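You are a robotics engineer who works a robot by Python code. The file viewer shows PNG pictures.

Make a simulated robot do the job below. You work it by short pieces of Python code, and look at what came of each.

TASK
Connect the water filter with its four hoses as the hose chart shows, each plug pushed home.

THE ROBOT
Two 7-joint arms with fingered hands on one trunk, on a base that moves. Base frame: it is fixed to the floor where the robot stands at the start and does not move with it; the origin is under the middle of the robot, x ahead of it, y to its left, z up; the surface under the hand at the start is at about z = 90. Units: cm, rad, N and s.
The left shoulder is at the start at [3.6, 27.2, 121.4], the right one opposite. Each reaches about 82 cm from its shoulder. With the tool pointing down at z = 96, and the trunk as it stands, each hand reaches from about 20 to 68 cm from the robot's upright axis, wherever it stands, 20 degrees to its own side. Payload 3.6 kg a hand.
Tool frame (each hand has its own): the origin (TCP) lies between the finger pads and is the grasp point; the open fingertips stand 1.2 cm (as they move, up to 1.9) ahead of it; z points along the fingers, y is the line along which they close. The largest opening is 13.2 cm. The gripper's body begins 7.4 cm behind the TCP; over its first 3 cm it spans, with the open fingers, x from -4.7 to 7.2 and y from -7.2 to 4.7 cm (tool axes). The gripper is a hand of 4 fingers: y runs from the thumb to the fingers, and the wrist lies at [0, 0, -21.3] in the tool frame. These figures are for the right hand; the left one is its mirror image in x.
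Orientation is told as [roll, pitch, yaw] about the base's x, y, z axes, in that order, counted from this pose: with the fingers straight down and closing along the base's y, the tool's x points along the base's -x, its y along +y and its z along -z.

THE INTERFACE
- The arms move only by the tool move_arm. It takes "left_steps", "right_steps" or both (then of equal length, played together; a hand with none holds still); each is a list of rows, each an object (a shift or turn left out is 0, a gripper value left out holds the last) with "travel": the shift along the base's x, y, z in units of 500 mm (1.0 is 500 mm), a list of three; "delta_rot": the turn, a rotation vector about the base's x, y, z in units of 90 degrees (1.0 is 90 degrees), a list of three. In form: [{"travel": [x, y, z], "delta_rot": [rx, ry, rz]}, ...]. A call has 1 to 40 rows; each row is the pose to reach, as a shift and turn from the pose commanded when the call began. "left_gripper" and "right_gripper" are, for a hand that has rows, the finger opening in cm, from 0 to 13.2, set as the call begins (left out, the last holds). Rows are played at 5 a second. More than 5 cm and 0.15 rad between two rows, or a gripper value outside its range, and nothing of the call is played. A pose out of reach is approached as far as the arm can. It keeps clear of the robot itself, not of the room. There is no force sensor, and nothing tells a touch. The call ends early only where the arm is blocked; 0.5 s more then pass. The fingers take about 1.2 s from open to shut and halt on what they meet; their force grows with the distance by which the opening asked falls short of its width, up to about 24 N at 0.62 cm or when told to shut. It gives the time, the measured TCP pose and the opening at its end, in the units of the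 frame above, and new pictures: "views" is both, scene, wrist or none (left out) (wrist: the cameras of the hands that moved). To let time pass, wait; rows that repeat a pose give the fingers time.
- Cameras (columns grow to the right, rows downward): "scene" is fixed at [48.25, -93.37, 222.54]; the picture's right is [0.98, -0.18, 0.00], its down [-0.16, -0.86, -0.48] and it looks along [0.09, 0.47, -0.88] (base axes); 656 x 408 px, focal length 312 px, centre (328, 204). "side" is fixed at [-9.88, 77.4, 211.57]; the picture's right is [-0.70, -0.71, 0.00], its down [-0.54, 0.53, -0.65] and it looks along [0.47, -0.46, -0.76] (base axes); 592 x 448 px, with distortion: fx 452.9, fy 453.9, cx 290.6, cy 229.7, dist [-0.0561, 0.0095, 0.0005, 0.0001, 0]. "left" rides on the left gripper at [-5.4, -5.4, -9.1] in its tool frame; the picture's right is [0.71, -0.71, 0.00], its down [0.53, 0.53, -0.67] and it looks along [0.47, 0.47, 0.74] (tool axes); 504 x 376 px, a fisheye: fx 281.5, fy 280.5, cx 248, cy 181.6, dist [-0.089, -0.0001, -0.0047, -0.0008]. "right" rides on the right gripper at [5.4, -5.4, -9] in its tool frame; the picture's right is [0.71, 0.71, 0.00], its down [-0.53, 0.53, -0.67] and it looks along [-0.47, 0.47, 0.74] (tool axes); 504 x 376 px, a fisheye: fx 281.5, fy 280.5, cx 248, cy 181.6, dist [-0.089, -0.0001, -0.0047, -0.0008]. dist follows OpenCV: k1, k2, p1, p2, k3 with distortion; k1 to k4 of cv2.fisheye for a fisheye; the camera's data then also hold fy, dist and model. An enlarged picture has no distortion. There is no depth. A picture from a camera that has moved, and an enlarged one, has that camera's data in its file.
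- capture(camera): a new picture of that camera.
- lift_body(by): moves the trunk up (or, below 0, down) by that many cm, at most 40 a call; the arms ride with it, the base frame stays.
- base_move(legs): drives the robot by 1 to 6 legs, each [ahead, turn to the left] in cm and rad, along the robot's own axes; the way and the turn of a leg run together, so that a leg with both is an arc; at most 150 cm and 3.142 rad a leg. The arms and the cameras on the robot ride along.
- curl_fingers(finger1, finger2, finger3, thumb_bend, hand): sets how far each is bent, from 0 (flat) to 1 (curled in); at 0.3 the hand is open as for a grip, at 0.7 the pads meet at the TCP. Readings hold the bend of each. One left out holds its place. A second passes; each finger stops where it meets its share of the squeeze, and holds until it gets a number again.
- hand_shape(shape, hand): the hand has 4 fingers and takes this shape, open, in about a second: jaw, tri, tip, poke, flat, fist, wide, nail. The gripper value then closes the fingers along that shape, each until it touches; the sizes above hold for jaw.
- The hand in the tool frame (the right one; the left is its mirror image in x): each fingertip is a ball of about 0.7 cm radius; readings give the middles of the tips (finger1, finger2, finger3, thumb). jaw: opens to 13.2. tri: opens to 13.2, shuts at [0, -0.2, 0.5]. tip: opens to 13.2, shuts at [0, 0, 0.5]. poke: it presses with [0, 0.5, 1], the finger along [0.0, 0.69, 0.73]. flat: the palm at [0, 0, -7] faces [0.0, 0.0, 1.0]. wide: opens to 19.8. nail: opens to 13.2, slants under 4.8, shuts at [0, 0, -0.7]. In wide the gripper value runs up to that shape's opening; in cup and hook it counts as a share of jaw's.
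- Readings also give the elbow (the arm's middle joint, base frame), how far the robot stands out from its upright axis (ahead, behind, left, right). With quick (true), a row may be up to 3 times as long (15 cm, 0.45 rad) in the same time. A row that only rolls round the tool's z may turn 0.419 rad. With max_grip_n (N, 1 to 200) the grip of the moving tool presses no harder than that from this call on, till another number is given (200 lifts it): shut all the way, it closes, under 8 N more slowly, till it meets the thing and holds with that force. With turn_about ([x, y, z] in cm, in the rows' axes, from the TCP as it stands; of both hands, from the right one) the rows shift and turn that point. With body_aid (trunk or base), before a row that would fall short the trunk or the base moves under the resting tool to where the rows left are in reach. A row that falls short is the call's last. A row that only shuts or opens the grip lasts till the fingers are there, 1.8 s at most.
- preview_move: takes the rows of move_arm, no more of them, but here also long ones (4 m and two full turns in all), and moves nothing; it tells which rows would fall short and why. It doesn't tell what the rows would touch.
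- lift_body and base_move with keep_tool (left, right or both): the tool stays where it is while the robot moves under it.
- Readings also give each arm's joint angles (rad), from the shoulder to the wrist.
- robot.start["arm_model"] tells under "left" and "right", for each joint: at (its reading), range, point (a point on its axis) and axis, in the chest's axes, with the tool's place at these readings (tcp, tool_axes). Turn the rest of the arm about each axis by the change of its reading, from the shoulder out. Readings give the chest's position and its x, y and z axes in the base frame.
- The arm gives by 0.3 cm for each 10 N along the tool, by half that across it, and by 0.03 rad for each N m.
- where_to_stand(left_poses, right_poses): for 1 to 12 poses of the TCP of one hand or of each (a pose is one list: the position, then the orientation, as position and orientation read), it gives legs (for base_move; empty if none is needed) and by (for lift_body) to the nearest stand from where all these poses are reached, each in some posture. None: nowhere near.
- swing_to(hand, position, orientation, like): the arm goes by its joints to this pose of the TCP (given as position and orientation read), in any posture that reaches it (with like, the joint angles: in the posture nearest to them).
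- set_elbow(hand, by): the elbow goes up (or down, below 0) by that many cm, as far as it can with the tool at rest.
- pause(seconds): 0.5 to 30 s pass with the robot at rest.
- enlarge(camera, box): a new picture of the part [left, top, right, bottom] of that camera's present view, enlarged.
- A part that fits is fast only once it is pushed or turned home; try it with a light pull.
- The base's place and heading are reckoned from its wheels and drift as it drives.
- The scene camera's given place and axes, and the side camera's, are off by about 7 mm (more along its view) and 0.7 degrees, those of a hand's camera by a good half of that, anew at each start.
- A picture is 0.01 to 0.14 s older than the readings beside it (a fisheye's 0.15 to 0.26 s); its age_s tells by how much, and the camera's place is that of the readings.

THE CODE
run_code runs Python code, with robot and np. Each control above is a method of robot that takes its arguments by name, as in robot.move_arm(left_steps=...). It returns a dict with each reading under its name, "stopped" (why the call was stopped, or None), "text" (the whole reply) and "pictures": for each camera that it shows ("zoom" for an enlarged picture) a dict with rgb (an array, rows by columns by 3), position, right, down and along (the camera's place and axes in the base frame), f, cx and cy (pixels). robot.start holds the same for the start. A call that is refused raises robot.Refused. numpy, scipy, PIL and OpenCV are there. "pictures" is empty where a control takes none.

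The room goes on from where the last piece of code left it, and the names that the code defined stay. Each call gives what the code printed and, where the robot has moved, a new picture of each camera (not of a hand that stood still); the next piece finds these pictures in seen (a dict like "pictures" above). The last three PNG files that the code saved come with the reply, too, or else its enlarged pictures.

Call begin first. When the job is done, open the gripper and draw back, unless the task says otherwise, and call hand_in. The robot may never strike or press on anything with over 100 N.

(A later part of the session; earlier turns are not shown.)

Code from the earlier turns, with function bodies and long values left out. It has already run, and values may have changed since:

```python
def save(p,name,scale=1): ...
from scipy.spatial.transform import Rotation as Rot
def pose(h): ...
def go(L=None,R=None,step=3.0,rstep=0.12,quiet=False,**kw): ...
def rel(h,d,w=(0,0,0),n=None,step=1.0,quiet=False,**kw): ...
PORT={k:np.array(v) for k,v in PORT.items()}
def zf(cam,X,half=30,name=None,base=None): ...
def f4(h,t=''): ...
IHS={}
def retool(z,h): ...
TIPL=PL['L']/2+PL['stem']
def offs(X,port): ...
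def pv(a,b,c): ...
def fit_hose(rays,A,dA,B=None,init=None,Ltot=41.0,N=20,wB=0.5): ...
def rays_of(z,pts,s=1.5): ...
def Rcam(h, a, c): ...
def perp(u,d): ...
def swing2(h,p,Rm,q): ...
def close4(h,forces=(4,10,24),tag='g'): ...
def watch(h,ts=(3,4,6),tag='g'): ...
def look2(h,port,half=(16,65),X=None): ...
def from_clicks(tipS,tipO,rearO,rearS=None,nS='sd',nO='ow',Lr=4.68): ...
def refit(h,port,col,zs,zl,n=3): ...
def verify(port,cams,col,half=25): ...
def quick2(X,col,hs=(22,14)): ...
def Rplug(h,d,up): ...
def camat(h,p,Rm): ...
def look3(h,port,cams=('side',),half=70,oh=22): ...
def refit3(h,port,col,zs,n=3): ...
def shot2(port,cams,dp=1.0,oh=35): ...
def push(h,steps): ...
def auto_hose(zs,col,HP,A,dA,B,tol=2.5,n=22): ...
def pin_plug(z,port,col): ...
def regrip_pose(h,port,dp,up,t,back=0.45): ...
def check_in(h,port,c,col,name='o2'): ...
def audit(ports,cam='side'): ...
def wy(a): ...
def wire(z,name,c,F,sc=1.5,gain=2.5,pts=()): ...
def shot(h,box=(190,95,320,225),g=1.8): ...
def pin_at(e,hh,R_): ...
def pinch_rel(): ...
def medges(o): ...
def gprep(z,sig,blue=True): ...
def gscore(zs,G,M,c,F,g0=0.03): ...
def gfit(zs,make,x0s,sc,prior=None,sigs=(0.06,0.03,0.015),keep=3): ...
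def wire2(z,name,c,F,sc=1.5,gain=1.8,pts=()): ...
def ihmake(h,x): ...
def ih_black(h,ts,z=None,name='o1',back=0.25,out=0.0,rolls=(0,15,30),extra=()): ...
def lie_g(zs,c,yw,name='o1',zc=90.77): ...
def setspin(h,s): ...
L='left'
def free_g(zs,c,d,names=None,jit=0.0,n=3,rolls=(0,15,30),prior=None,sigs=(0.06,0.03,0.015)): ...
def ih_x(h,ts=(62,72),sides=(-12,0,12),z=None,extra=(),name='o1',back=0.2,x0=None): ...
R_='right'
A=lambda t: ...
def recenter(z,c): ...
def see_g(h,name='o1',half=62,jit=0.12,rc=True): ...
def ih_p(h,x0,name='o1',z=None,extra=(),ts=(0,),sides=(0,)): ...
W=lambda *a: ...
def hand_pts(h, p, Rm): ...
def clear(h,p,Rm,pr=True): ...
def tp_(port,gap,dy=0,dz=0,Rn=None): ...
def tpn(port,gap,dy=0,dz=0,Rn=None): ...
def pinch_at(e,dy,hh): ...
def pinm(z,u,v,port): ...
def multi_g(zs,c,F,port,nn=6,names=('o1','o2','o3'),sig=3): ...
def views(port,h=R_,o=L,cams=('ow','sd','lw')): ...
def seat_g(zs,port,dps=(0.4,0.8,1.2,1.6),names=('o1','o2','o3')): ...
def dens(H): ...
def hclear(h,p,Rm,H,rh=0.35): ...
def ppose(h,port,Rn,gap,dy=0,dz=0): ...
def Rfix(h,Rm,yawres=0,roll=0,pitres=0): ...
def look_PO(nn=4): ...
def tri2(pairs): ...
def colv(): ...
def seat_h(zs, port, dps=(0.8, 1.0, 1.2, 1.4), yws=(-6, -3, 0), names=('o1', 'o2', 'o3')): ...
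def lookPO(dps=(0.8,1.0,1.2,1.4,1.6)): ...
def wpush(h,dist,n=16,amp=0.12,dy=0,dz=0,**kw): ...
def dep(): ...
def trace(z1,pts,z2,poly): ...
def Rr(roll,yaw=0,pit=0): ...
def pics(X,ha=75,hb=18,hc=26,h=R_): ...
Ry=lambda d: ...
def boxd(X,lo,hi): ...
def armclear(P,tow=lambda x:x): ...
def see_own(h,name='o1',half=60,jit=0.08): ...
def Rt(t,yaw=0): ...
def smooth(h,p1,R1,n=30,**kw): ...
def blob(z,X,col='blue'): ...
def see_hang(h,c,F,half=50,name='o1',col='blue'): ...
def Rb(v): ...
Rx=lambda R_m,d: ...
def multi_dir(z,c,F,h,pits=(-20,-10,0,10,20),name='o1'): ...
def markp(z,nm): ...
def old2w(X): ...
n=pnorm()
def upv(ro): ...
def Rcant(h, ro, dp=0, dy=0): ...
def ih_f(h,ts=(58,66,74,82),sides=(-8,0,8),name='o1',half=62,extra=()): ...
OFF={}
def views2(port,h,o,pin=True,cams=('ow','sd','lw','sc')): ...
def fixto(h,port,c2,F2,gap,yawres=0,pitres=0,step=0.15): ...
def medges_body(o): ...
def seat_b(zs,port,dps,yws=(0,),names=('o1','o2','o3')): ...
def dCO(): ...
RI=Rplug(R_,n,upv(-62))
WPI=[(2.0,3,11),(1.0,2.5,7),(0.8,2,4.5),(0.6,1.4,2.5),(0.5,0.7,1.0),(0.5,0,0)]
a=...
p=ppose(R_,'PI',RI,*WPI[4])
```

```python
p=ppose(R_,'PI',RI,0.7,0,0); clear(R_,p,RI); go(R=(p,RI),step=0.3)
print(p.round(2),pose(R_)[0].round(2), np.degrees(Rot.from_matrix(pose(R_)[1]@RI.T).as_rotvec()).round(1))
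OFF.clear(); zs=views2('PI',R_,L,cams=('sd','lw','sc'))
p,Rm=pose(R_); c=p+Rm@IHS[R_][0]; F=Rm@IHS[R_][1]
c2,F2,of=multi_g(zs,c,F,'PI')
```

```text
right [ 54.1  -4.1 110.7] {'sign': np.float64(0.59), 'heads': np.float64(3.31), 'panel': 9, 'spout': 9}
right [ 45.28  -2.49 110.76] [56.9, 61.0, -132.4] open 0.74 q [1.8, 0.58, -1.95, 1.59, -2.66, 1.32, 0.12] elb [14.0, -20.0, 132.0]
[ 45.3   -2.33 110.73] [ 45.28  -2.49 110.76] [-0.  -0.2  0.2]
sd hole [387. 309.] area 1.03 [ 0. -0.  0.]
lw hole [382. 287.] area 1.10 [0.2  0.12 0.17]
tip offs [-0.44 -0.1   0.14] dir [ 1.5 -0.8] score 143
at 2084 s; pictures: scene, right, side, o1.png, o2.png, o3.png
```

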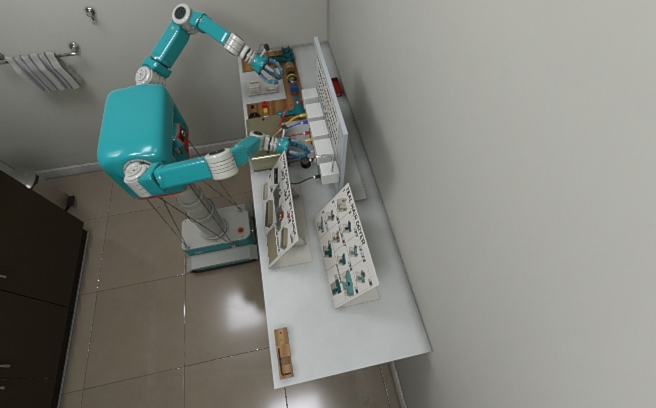

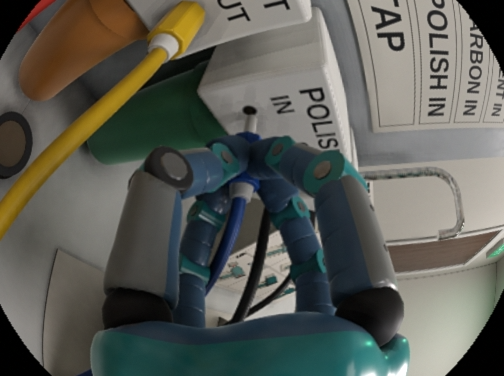

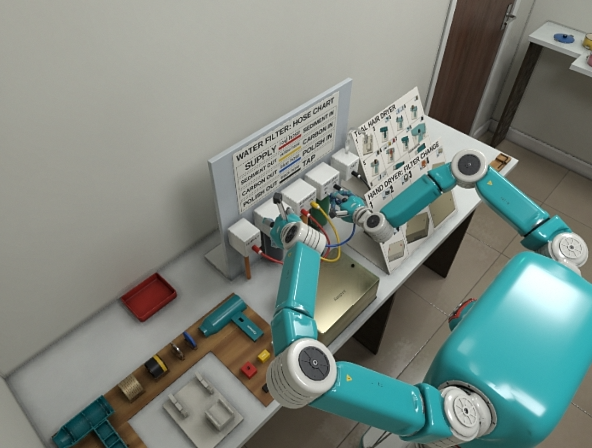

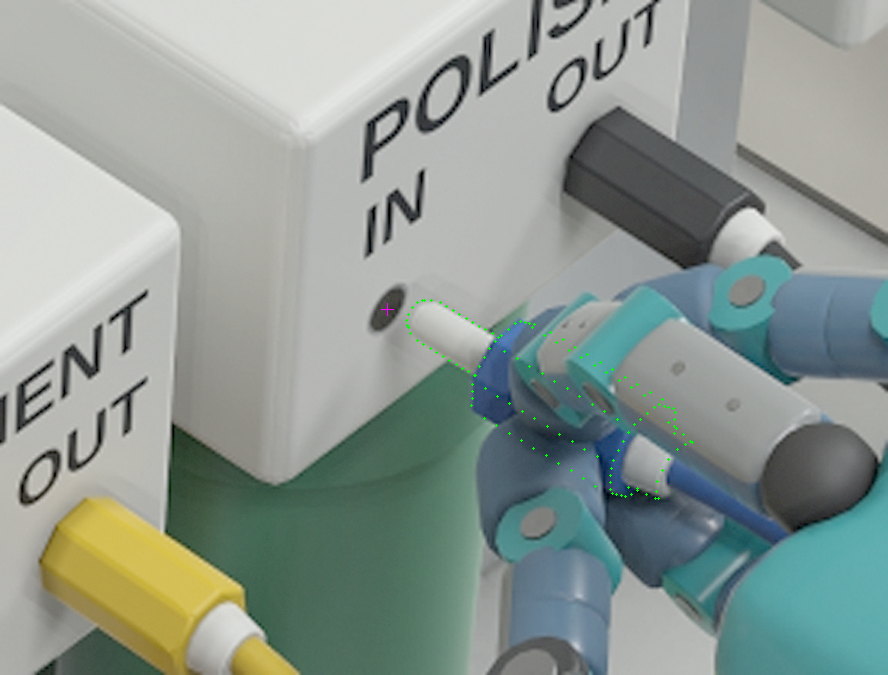

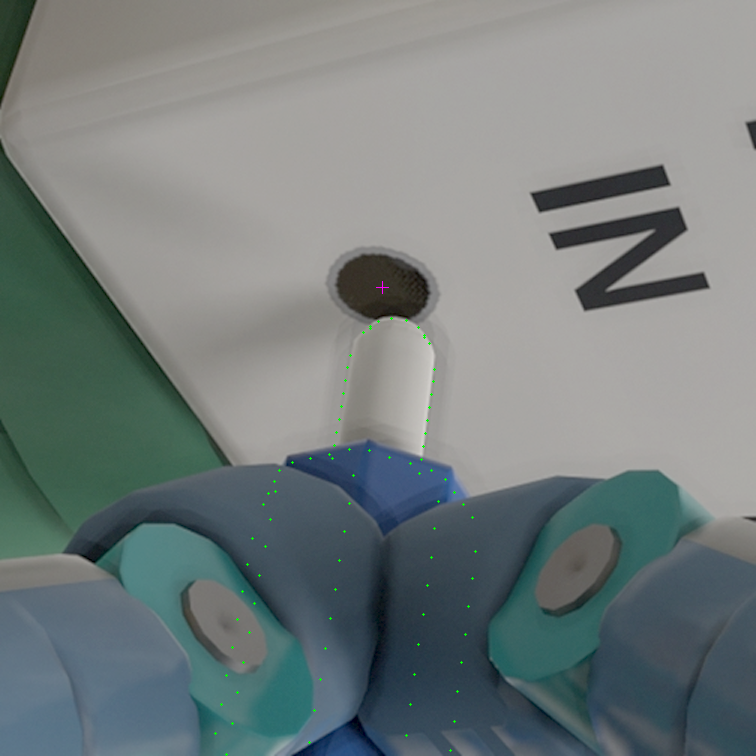

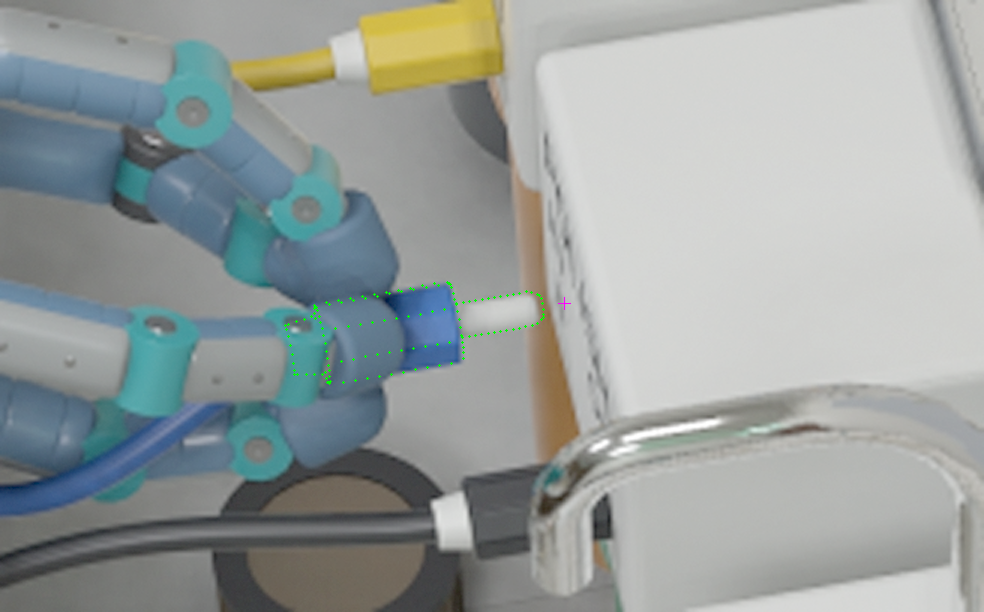

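```python
fixto(R_,'PI',c2,F2,0.4); clear(R_,*pose(R_))
zs=views2('PI',R_,L,cams=('sd','lw','sc'),pin=False)
p,Rm=pose(R_); c=p+Rm@IHS[R_][0]; F=Rm@IHS[R_][1]
print(offs(c+TIPL*F[:,0],'PI').round(2))
c2,F2,of=multi_g(zs,c,F,'PI')
```

```text
right [ 45.35  -2.22 110.61] [58.3, 61.4, -132.6] open 0.74 q [1.81, 0.55, -1.97, 1.56, -2.64, 1.34, 0.15] elb [14.0, -19.0, 132.0]
right [ 54.1  -4.  110.6] {'sign': np.float64(0.89), 'heads': np.float64(3.24), 'panel': 9, 'spout': 9}
[-0.37  0.06  0.05]
tip offs [-0.33  0.   -0.07] dir [-0.   0.4] score 137
at 2084 s; pictures: scene, side, o1.png, o2.png, o3.png
```

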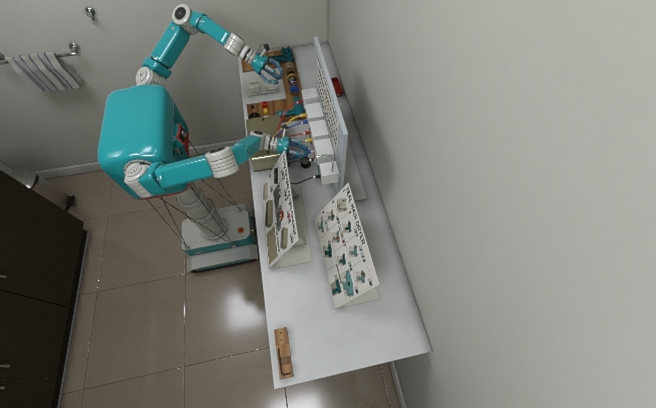

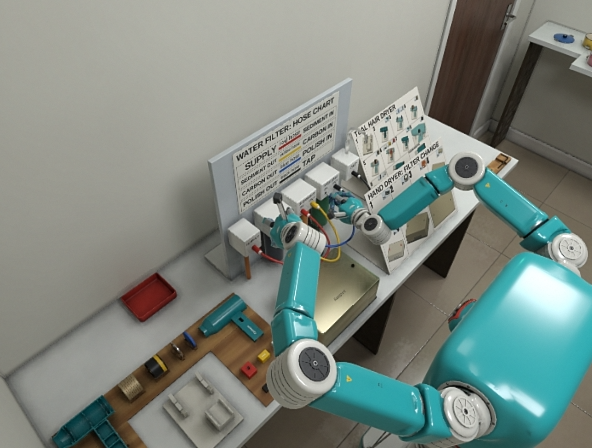

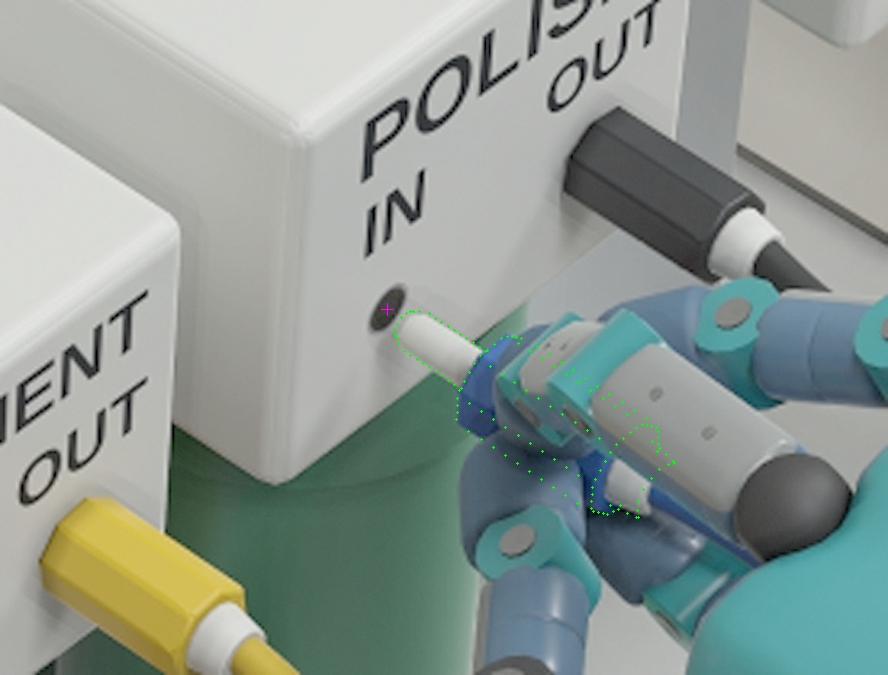

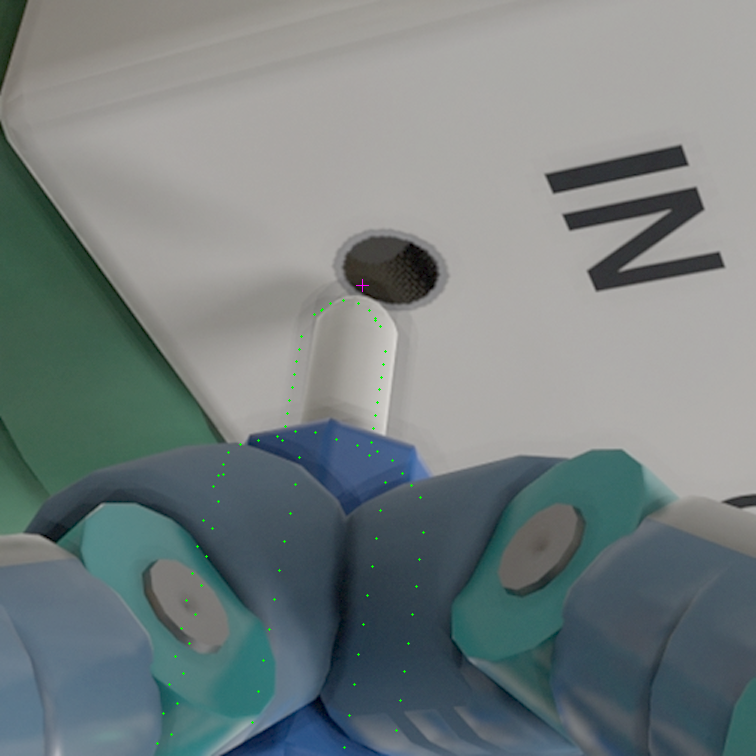

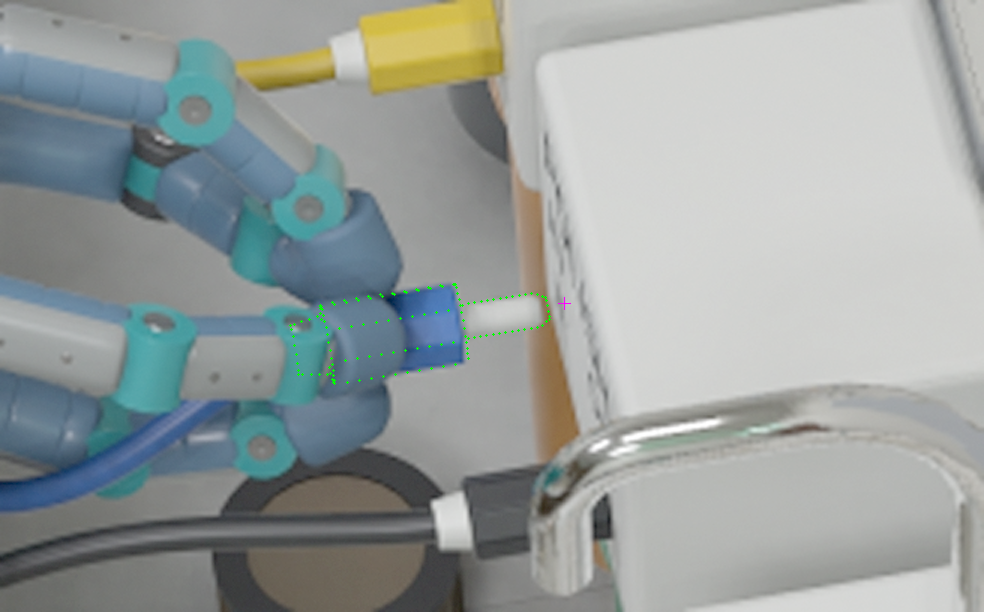

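```python
zs=views2('PI',R_,L,cams=('sd','lw','sc'),pin=True)
c2,F2,of=multi_g(zs,c2,F2,'PI')
```

```text
sd hole [387. 309.] area 1.02 [ 0.   -0.01  0.01]
lw hole [390. 270.] area 1.17 [ 0.1   0.13 -0.05]
tip offs [-0.39 -0.01 -0.13] dir [-0.7 -1.4] score 143
at 2084 s; pictures: o1.png, o2.png, o3.png
```

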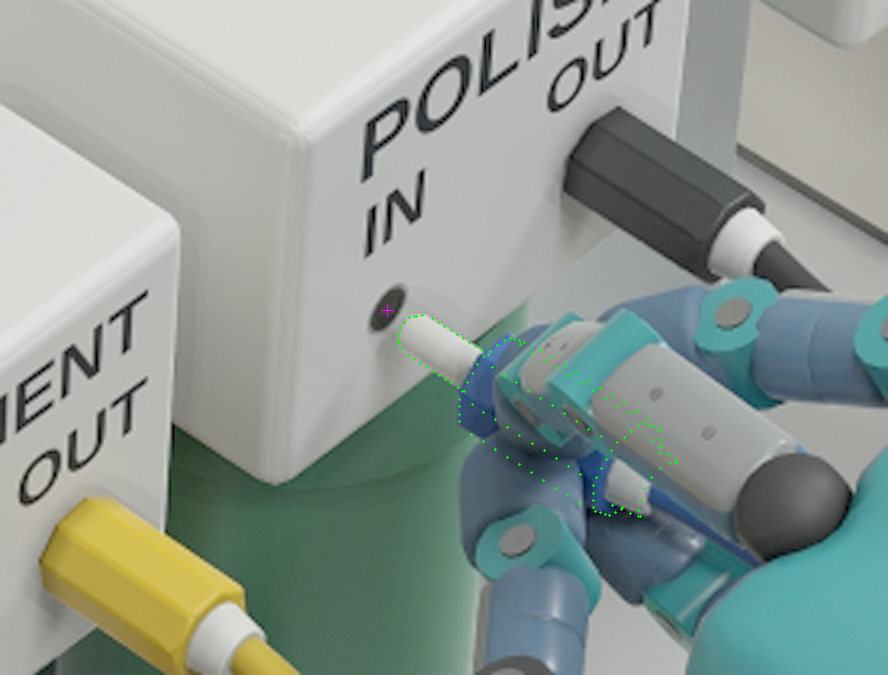

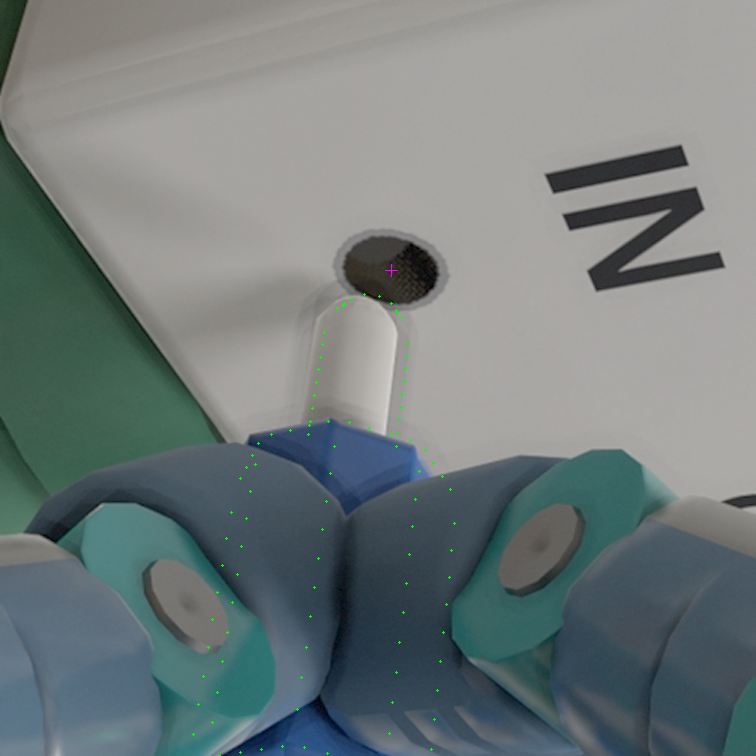

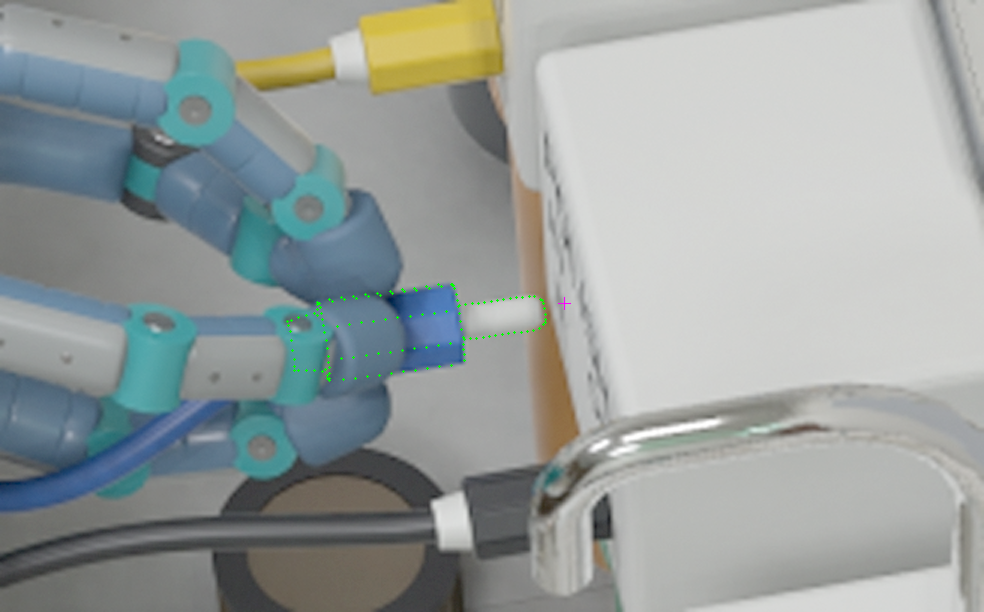

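```python
rel(R_,pv(0.1,0,0.18),step=0.1)
zs=views2('PI',R_,L,cams=('sd','lw','sc'),pin=True)
c2,F2,of=multi_g(zs,c2+pv(0.1,0,0.15),F2,'PI')
```

```text
right [ 45.27  -2.19 110.84] [57.6, 61.7, -133.4] open 0.74 q [1.81, 0.55, -1.96, 1.56, -2.64, 1.33, 0.15] elb [14.0, -19.0, 132.0]
sd hole [387. 309.] area 1.09 [-0.   -0.01  0.  ]
lw hole [388. 283.] area 1.15 [ 0.09  0.12 -0.05]
tip offs [-0.38 -0.05 -0.04] dir [-2.1 -4. ] score 140
at 2085 s; pictures: scene, side, o1.png, o2.png, o3.png
```

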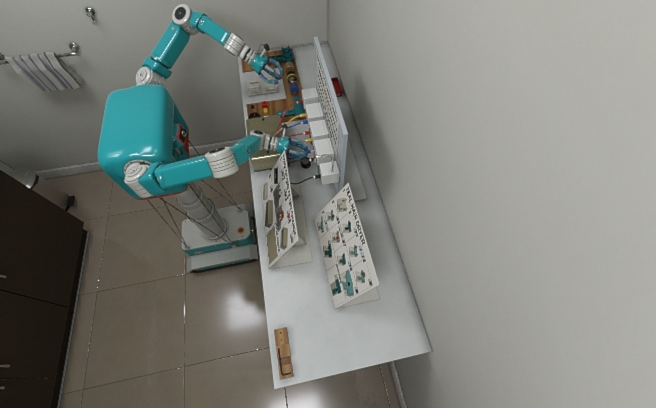

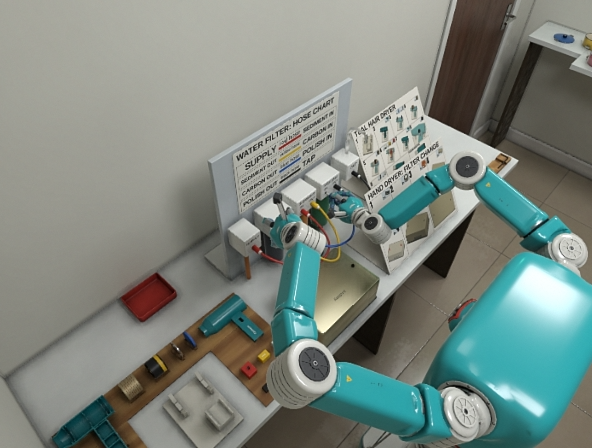

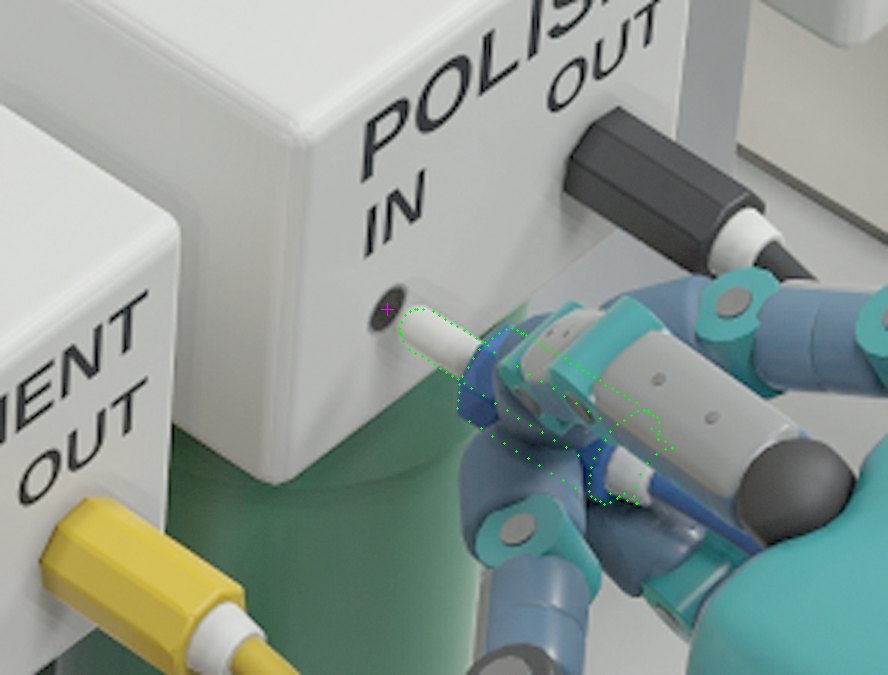

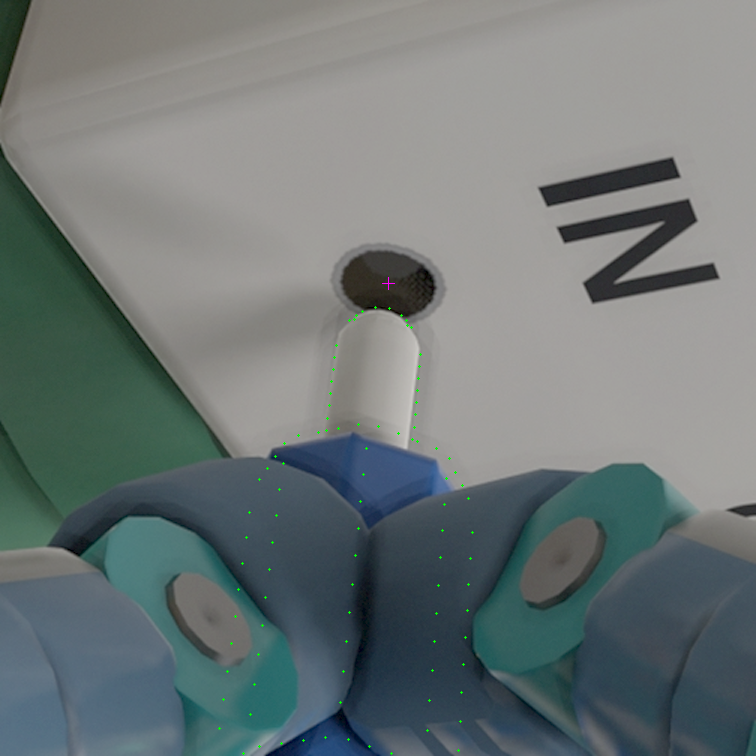

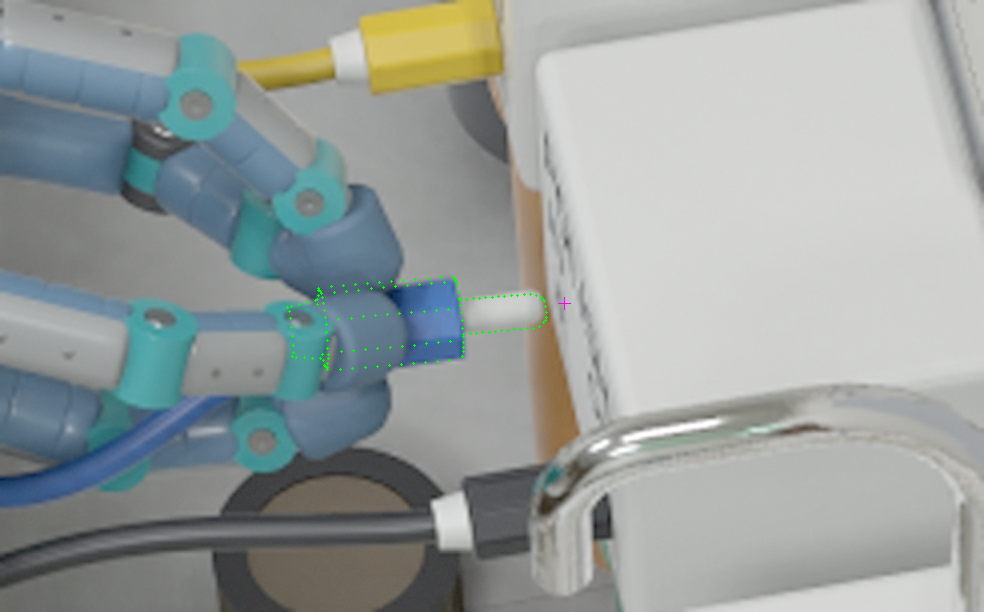

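```python
push(R_,[0.5,0.4])
zs=views2('PI',R_,L,cams=('sd','lw','sc'),pin=False)
p,Rm=pose(R_); c=p+Rm@IHS[R_][0]; F=Rm@IHS[R_][1]
print(offs(c+TIPL*F[:,0],'PI').round(2))
for z,nm in zip(zs,('o1','o2','o3')): wire2(z,nm,c,F,pts=[PORT['PI']])
```

```text
cmd 0.50 moved 0.59 [ 0.59 -0.01 -0.05]
cmd 0.90 moved 0.91 [0.91 0.01 0.  ]
 open 0.74 [0.71, 0.66, 0.62, 0.68] [[0.62, -0.02, 0.25], [0.02, 1.23, 0.58], [-1.78, 0.02, 0.77], [0.03, -0.92, 0.39]]
[0.46 0.07 0.27]
at 2088 s; pictures: scene, right, side, o1.png, o2.png, o3.png
```

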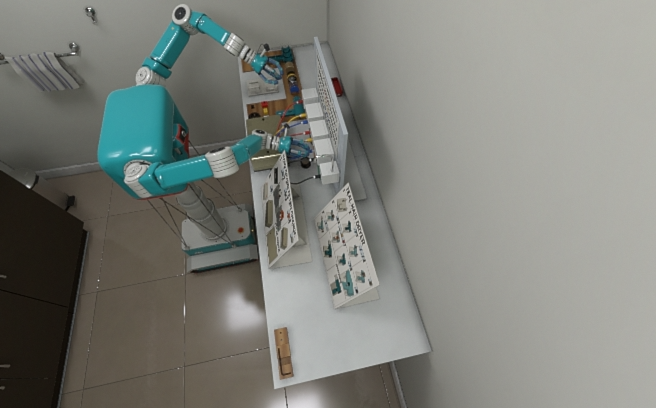

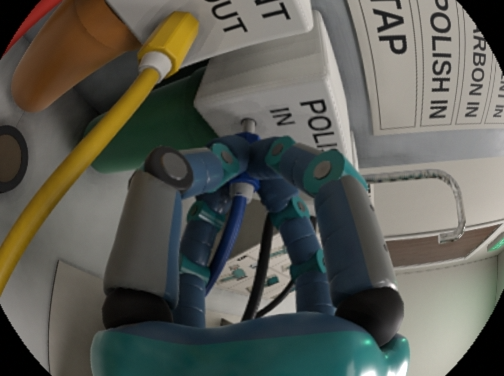

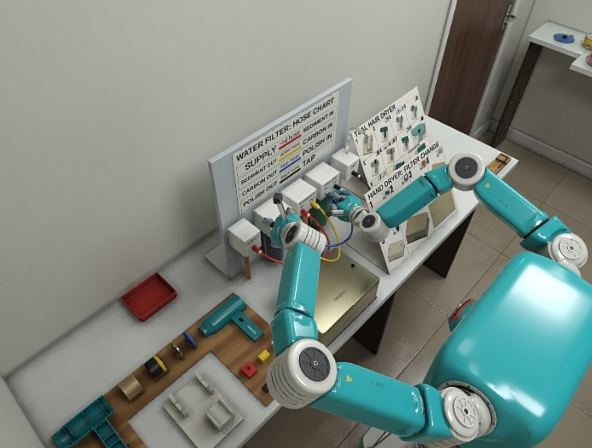

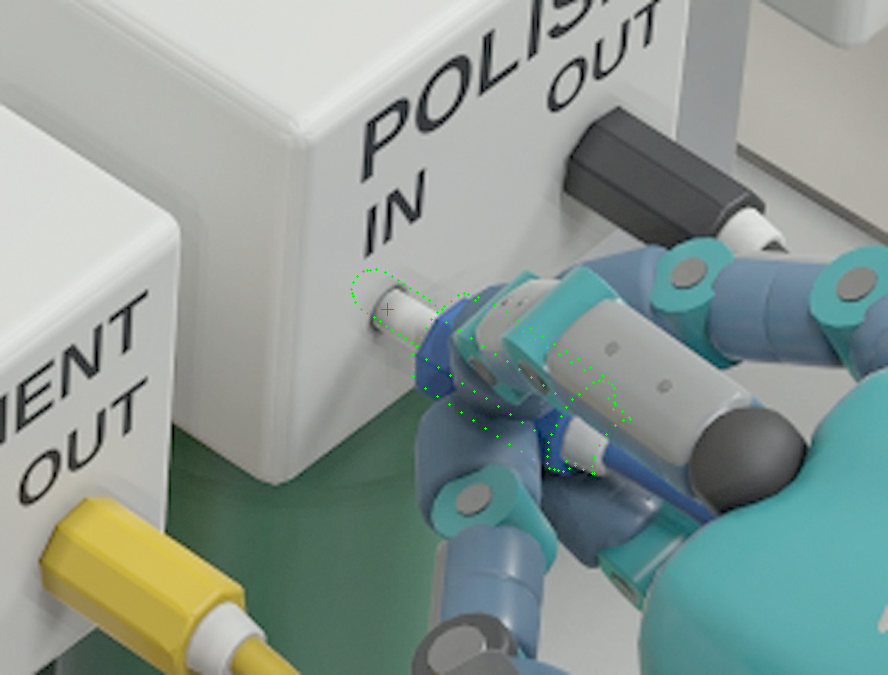

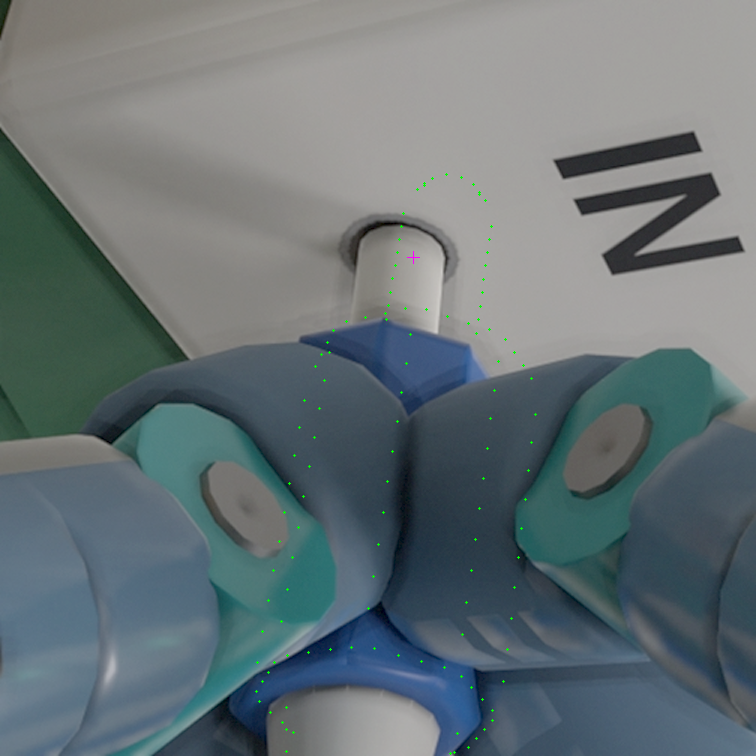

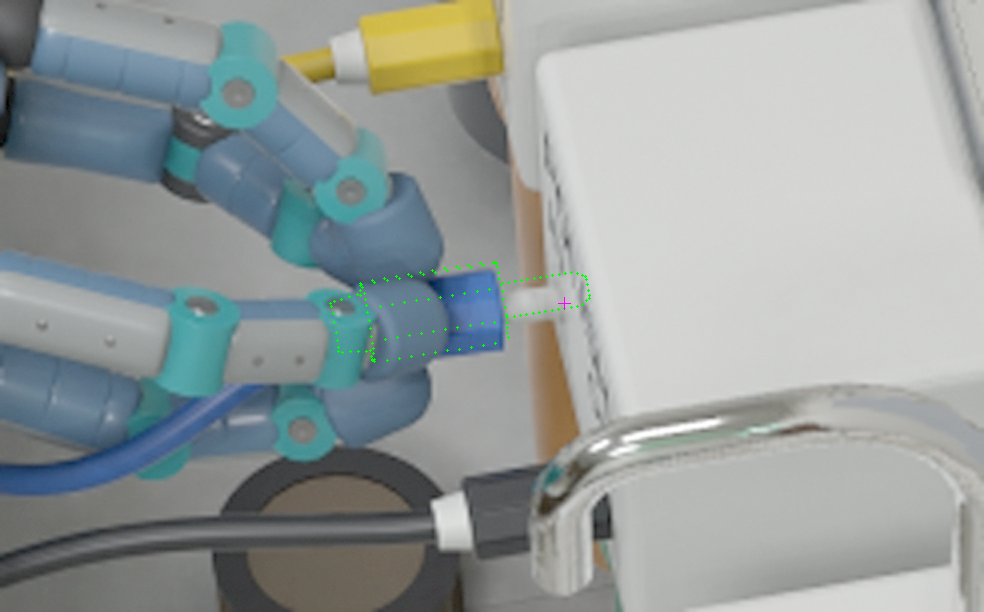

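```python
PIN0=pose(R_)
wpush(R_,1.2,amp=0.08)
zs=views2('PI',R_,L,cams=('sd','sc'),pin=False)
print(seat_b(zs,'PI',(0.8,1.0,1.2,1.4,1.6),names=('o1','o3')))
z=retool(zf(R_,PORT['PI']-1.5*n,70),R_); save(z,'o2.png',1.5)
```

```text
stopped None cmd 1.2 moved [ 0.89  0.04 -0.1 ]
 open 0.75 [0.71, 0.66, 0.62, 0.68] [[0.53, 0.06, 0.33], [0.02, 1.23, 0.58], [-1.78, 0.02, 0.77], [0.03, -0.92, 0.39]]
PI depth 1.03 dy 0.03 dz -0.00 pitch -0.0 yaw -4.4 roll 17 score 60
[ 1.03  0.03 -0.   -0.04 -4.4  16.97]
at 2091 s; pictures: scene, right, side, o1.png, o3.png, o2.png
```

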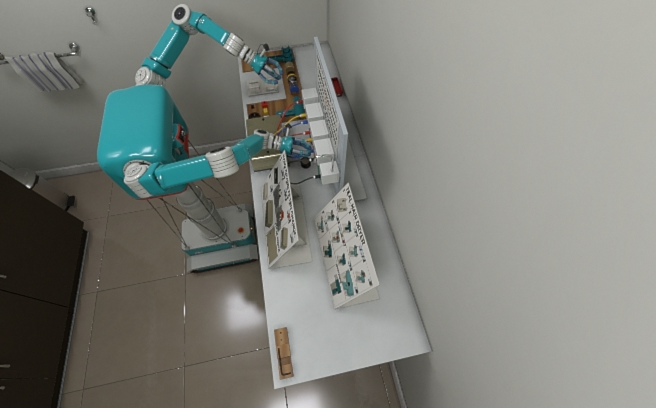

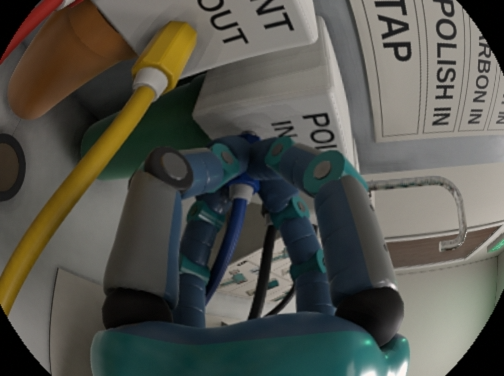

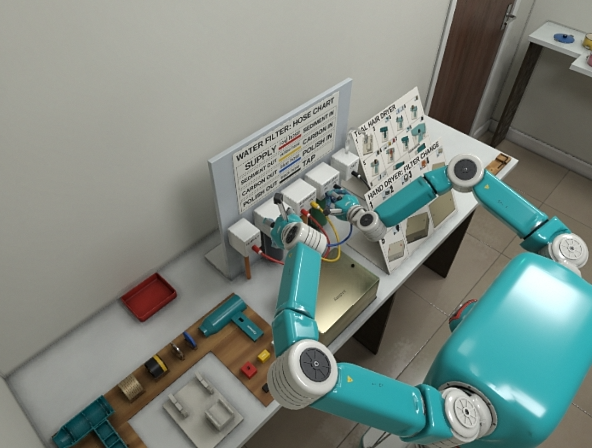

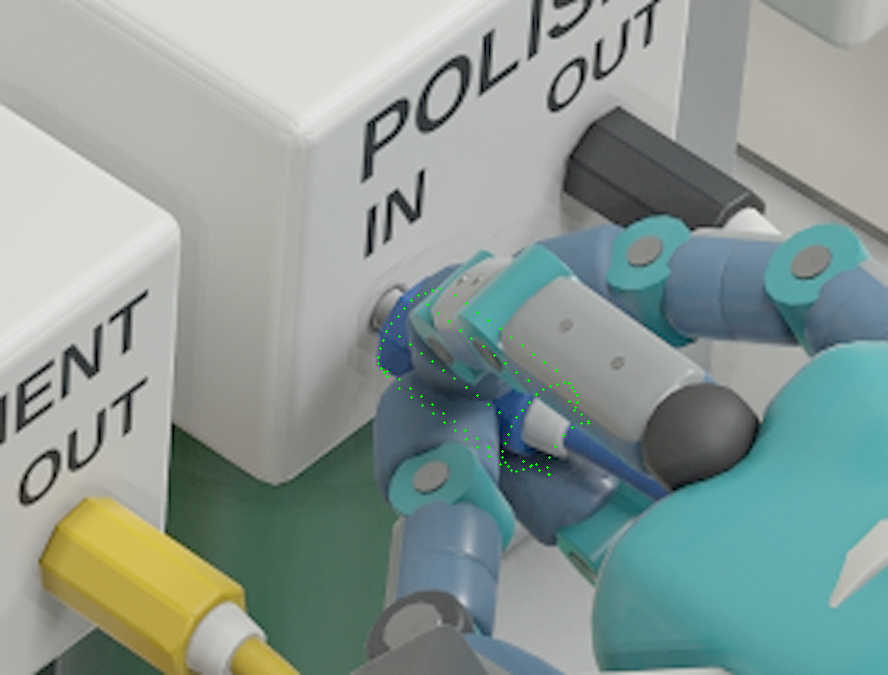

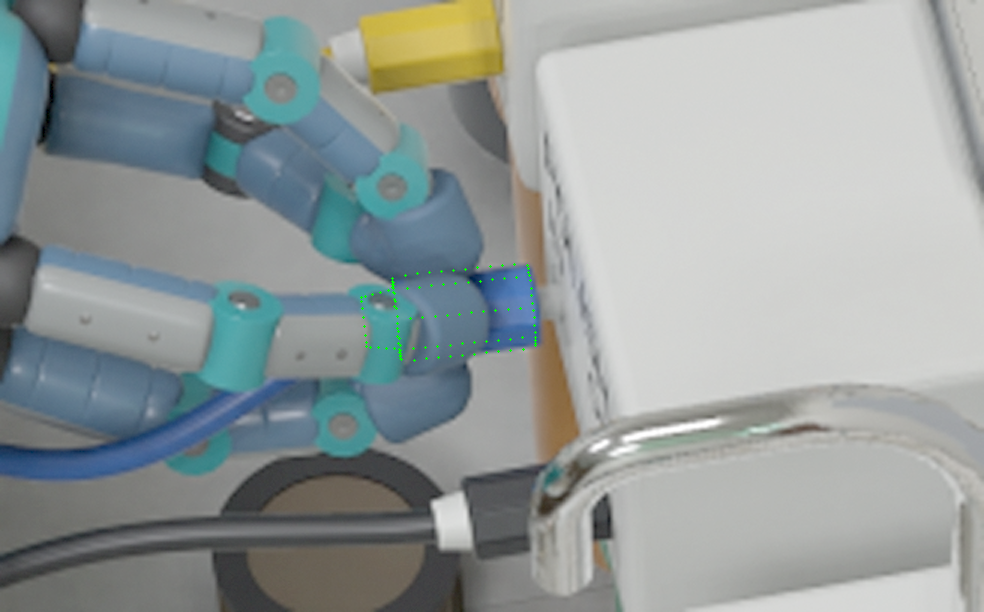

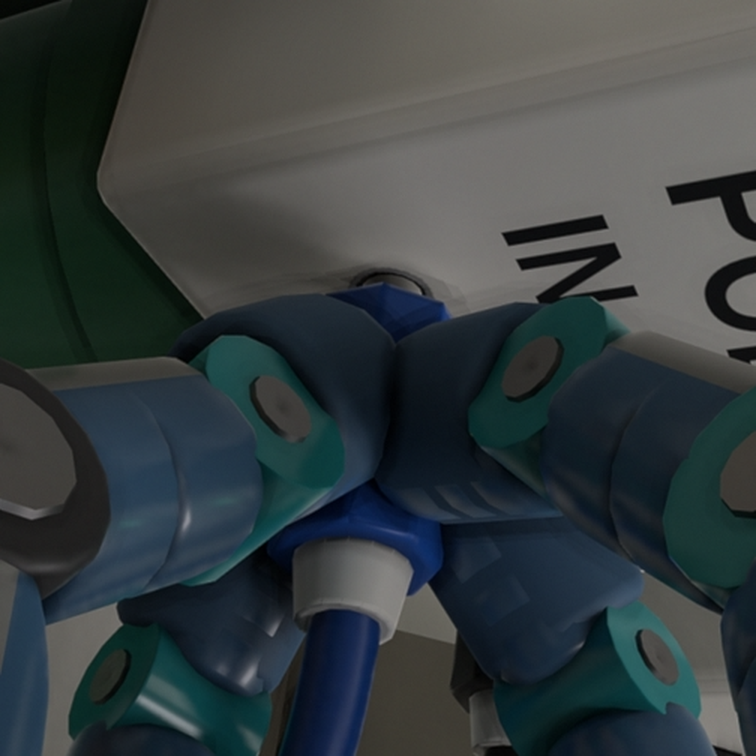

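```python
wpush(R_,1.1)
zs=views2('PI',R_,L,cams=('sd','sc'),pin=False)
print(seat_b(zs,'PI',(1.0,1.2,1.4,1.6),names=('o1','o3')))
z=retool(zf(R_,PORT['PI']-1.5*n,70),R_); save(z,'o2.png',1.5)
```

```text
stopped None cmd 1.1 moved [0.78 0.04 0.04]
 open 0.79 [0.72, 0.68, 0.61, 0.68] [[0.45, -0.01, 0.22], [-0.05, 1.07, 0.52], [-1.92, 0.0, 0.83], [0.03, -0.75, 0.49]]
PI depth 1.66 dy 0.02 dz 0.02 pitch 0.3 yaw -0.4 roll -5 score 63
[ 1.66  0.02  0.02  0.31 -0.42 -5.37]
at 2095 s; pictures: scene, right, side, o1.png, o3.png, o2.png
```

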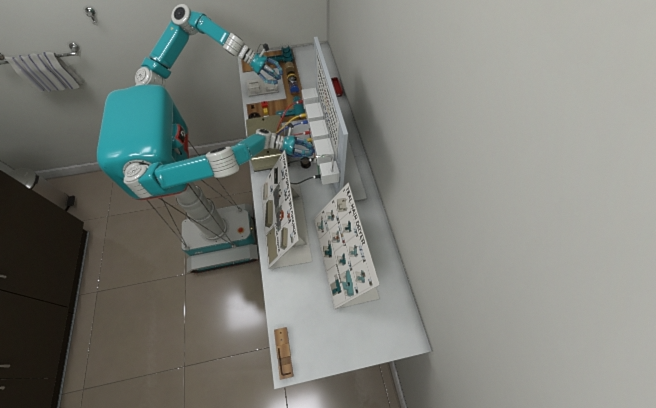

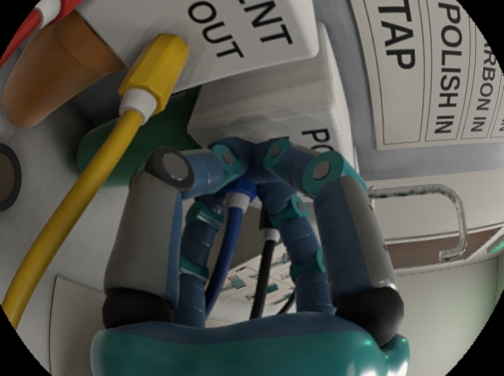

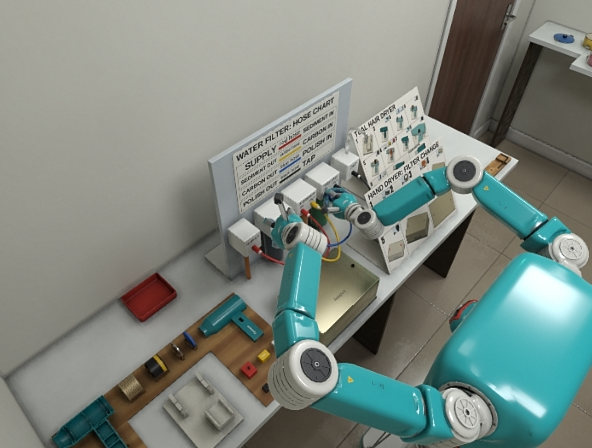

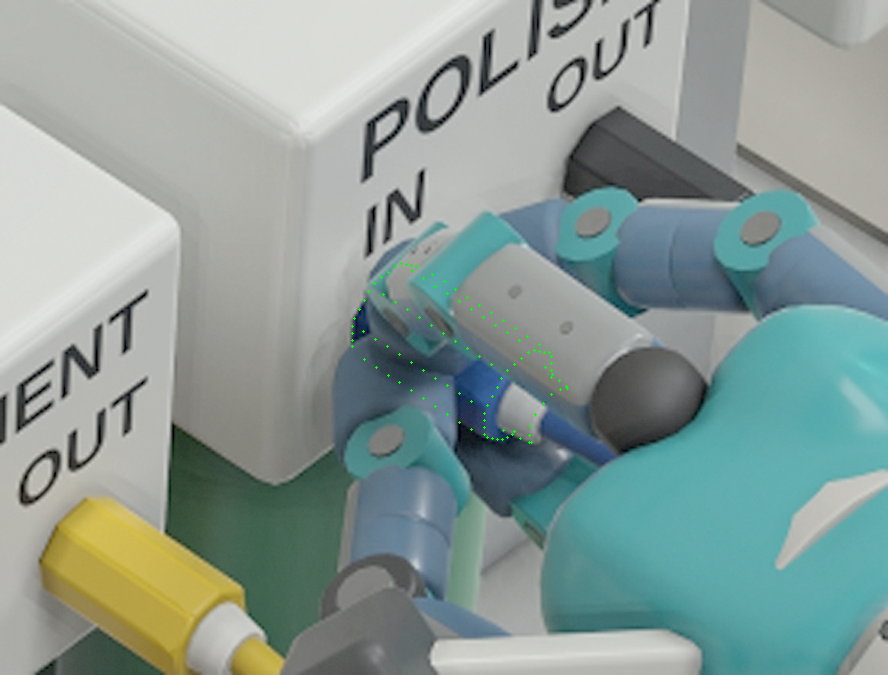

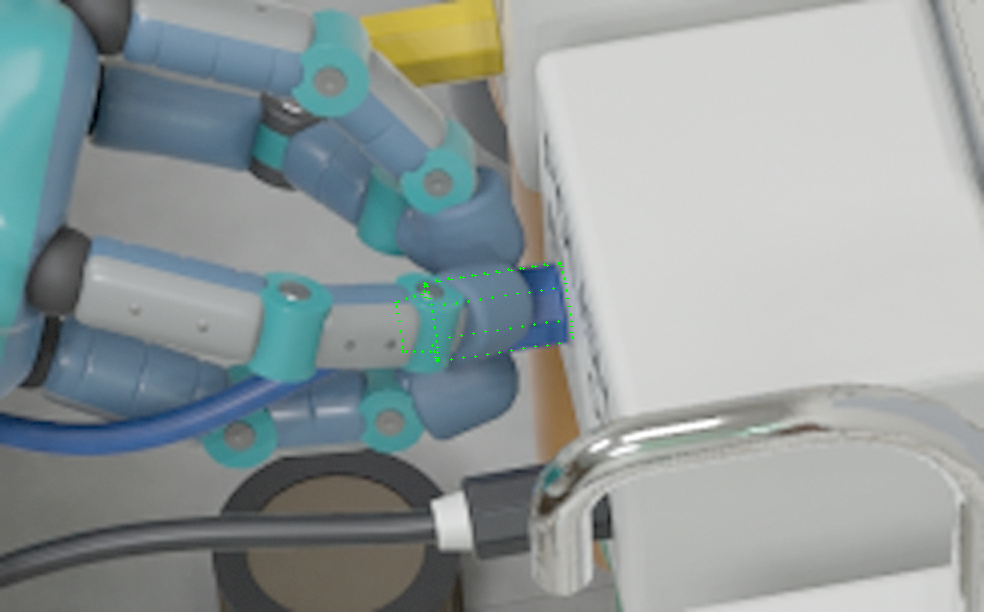

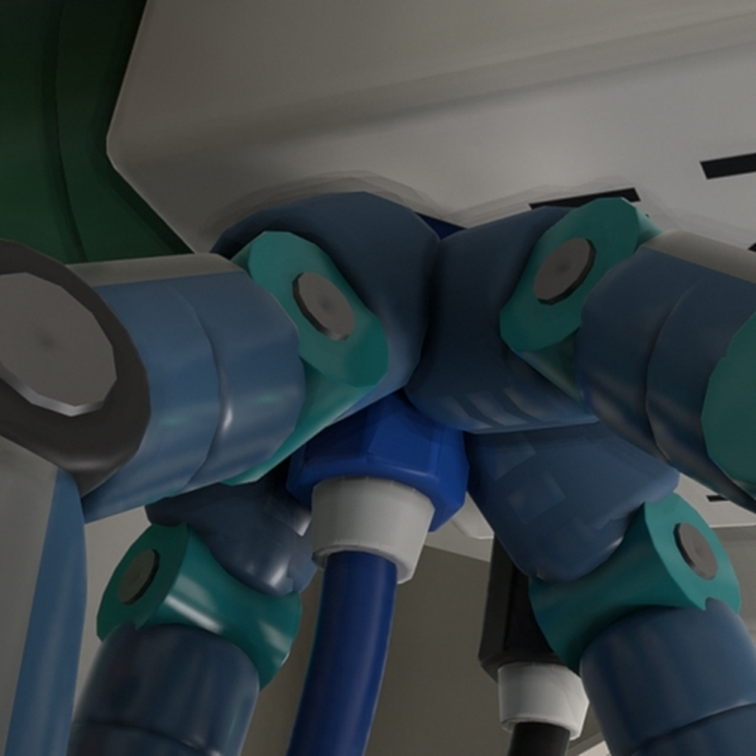

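```python
push(R_,[-0.35,-0.3,-0.3])
zs=views2('PI',R_,L,cams=('sd','sc'),pin=False)
print(seat_b(zs,'PI',(1.2,1.4,1.6),names=('o1','o3')))
```

```text
cmd -0.35 moved -0.04 [-0.04  0.    0.01]
cmd -0.65 moved -0.10 [-0.1  -0.03  0.06]
cmd -0.95 moved -0.14 [-0.14 -0.05  0.04]
 open 0.74 [0.72, 0.68, 0.61, 0.68] [[0.45, -0.01, 0.22], [-0.05, 1.07, 0.52], [-1.92, 0.0, 0.83], [0.03, -0.75, 0.49]]
PI depth 1.65 dy -0.00 dz -0.01 pitch 2.6 yaw -2.3 roll -1 score 64
[ 1.65 -0.   -0.01  2.56 -2.32 -1.09]
at 2097 s; pictures: scene, left, side, o1.png, o3.png
```

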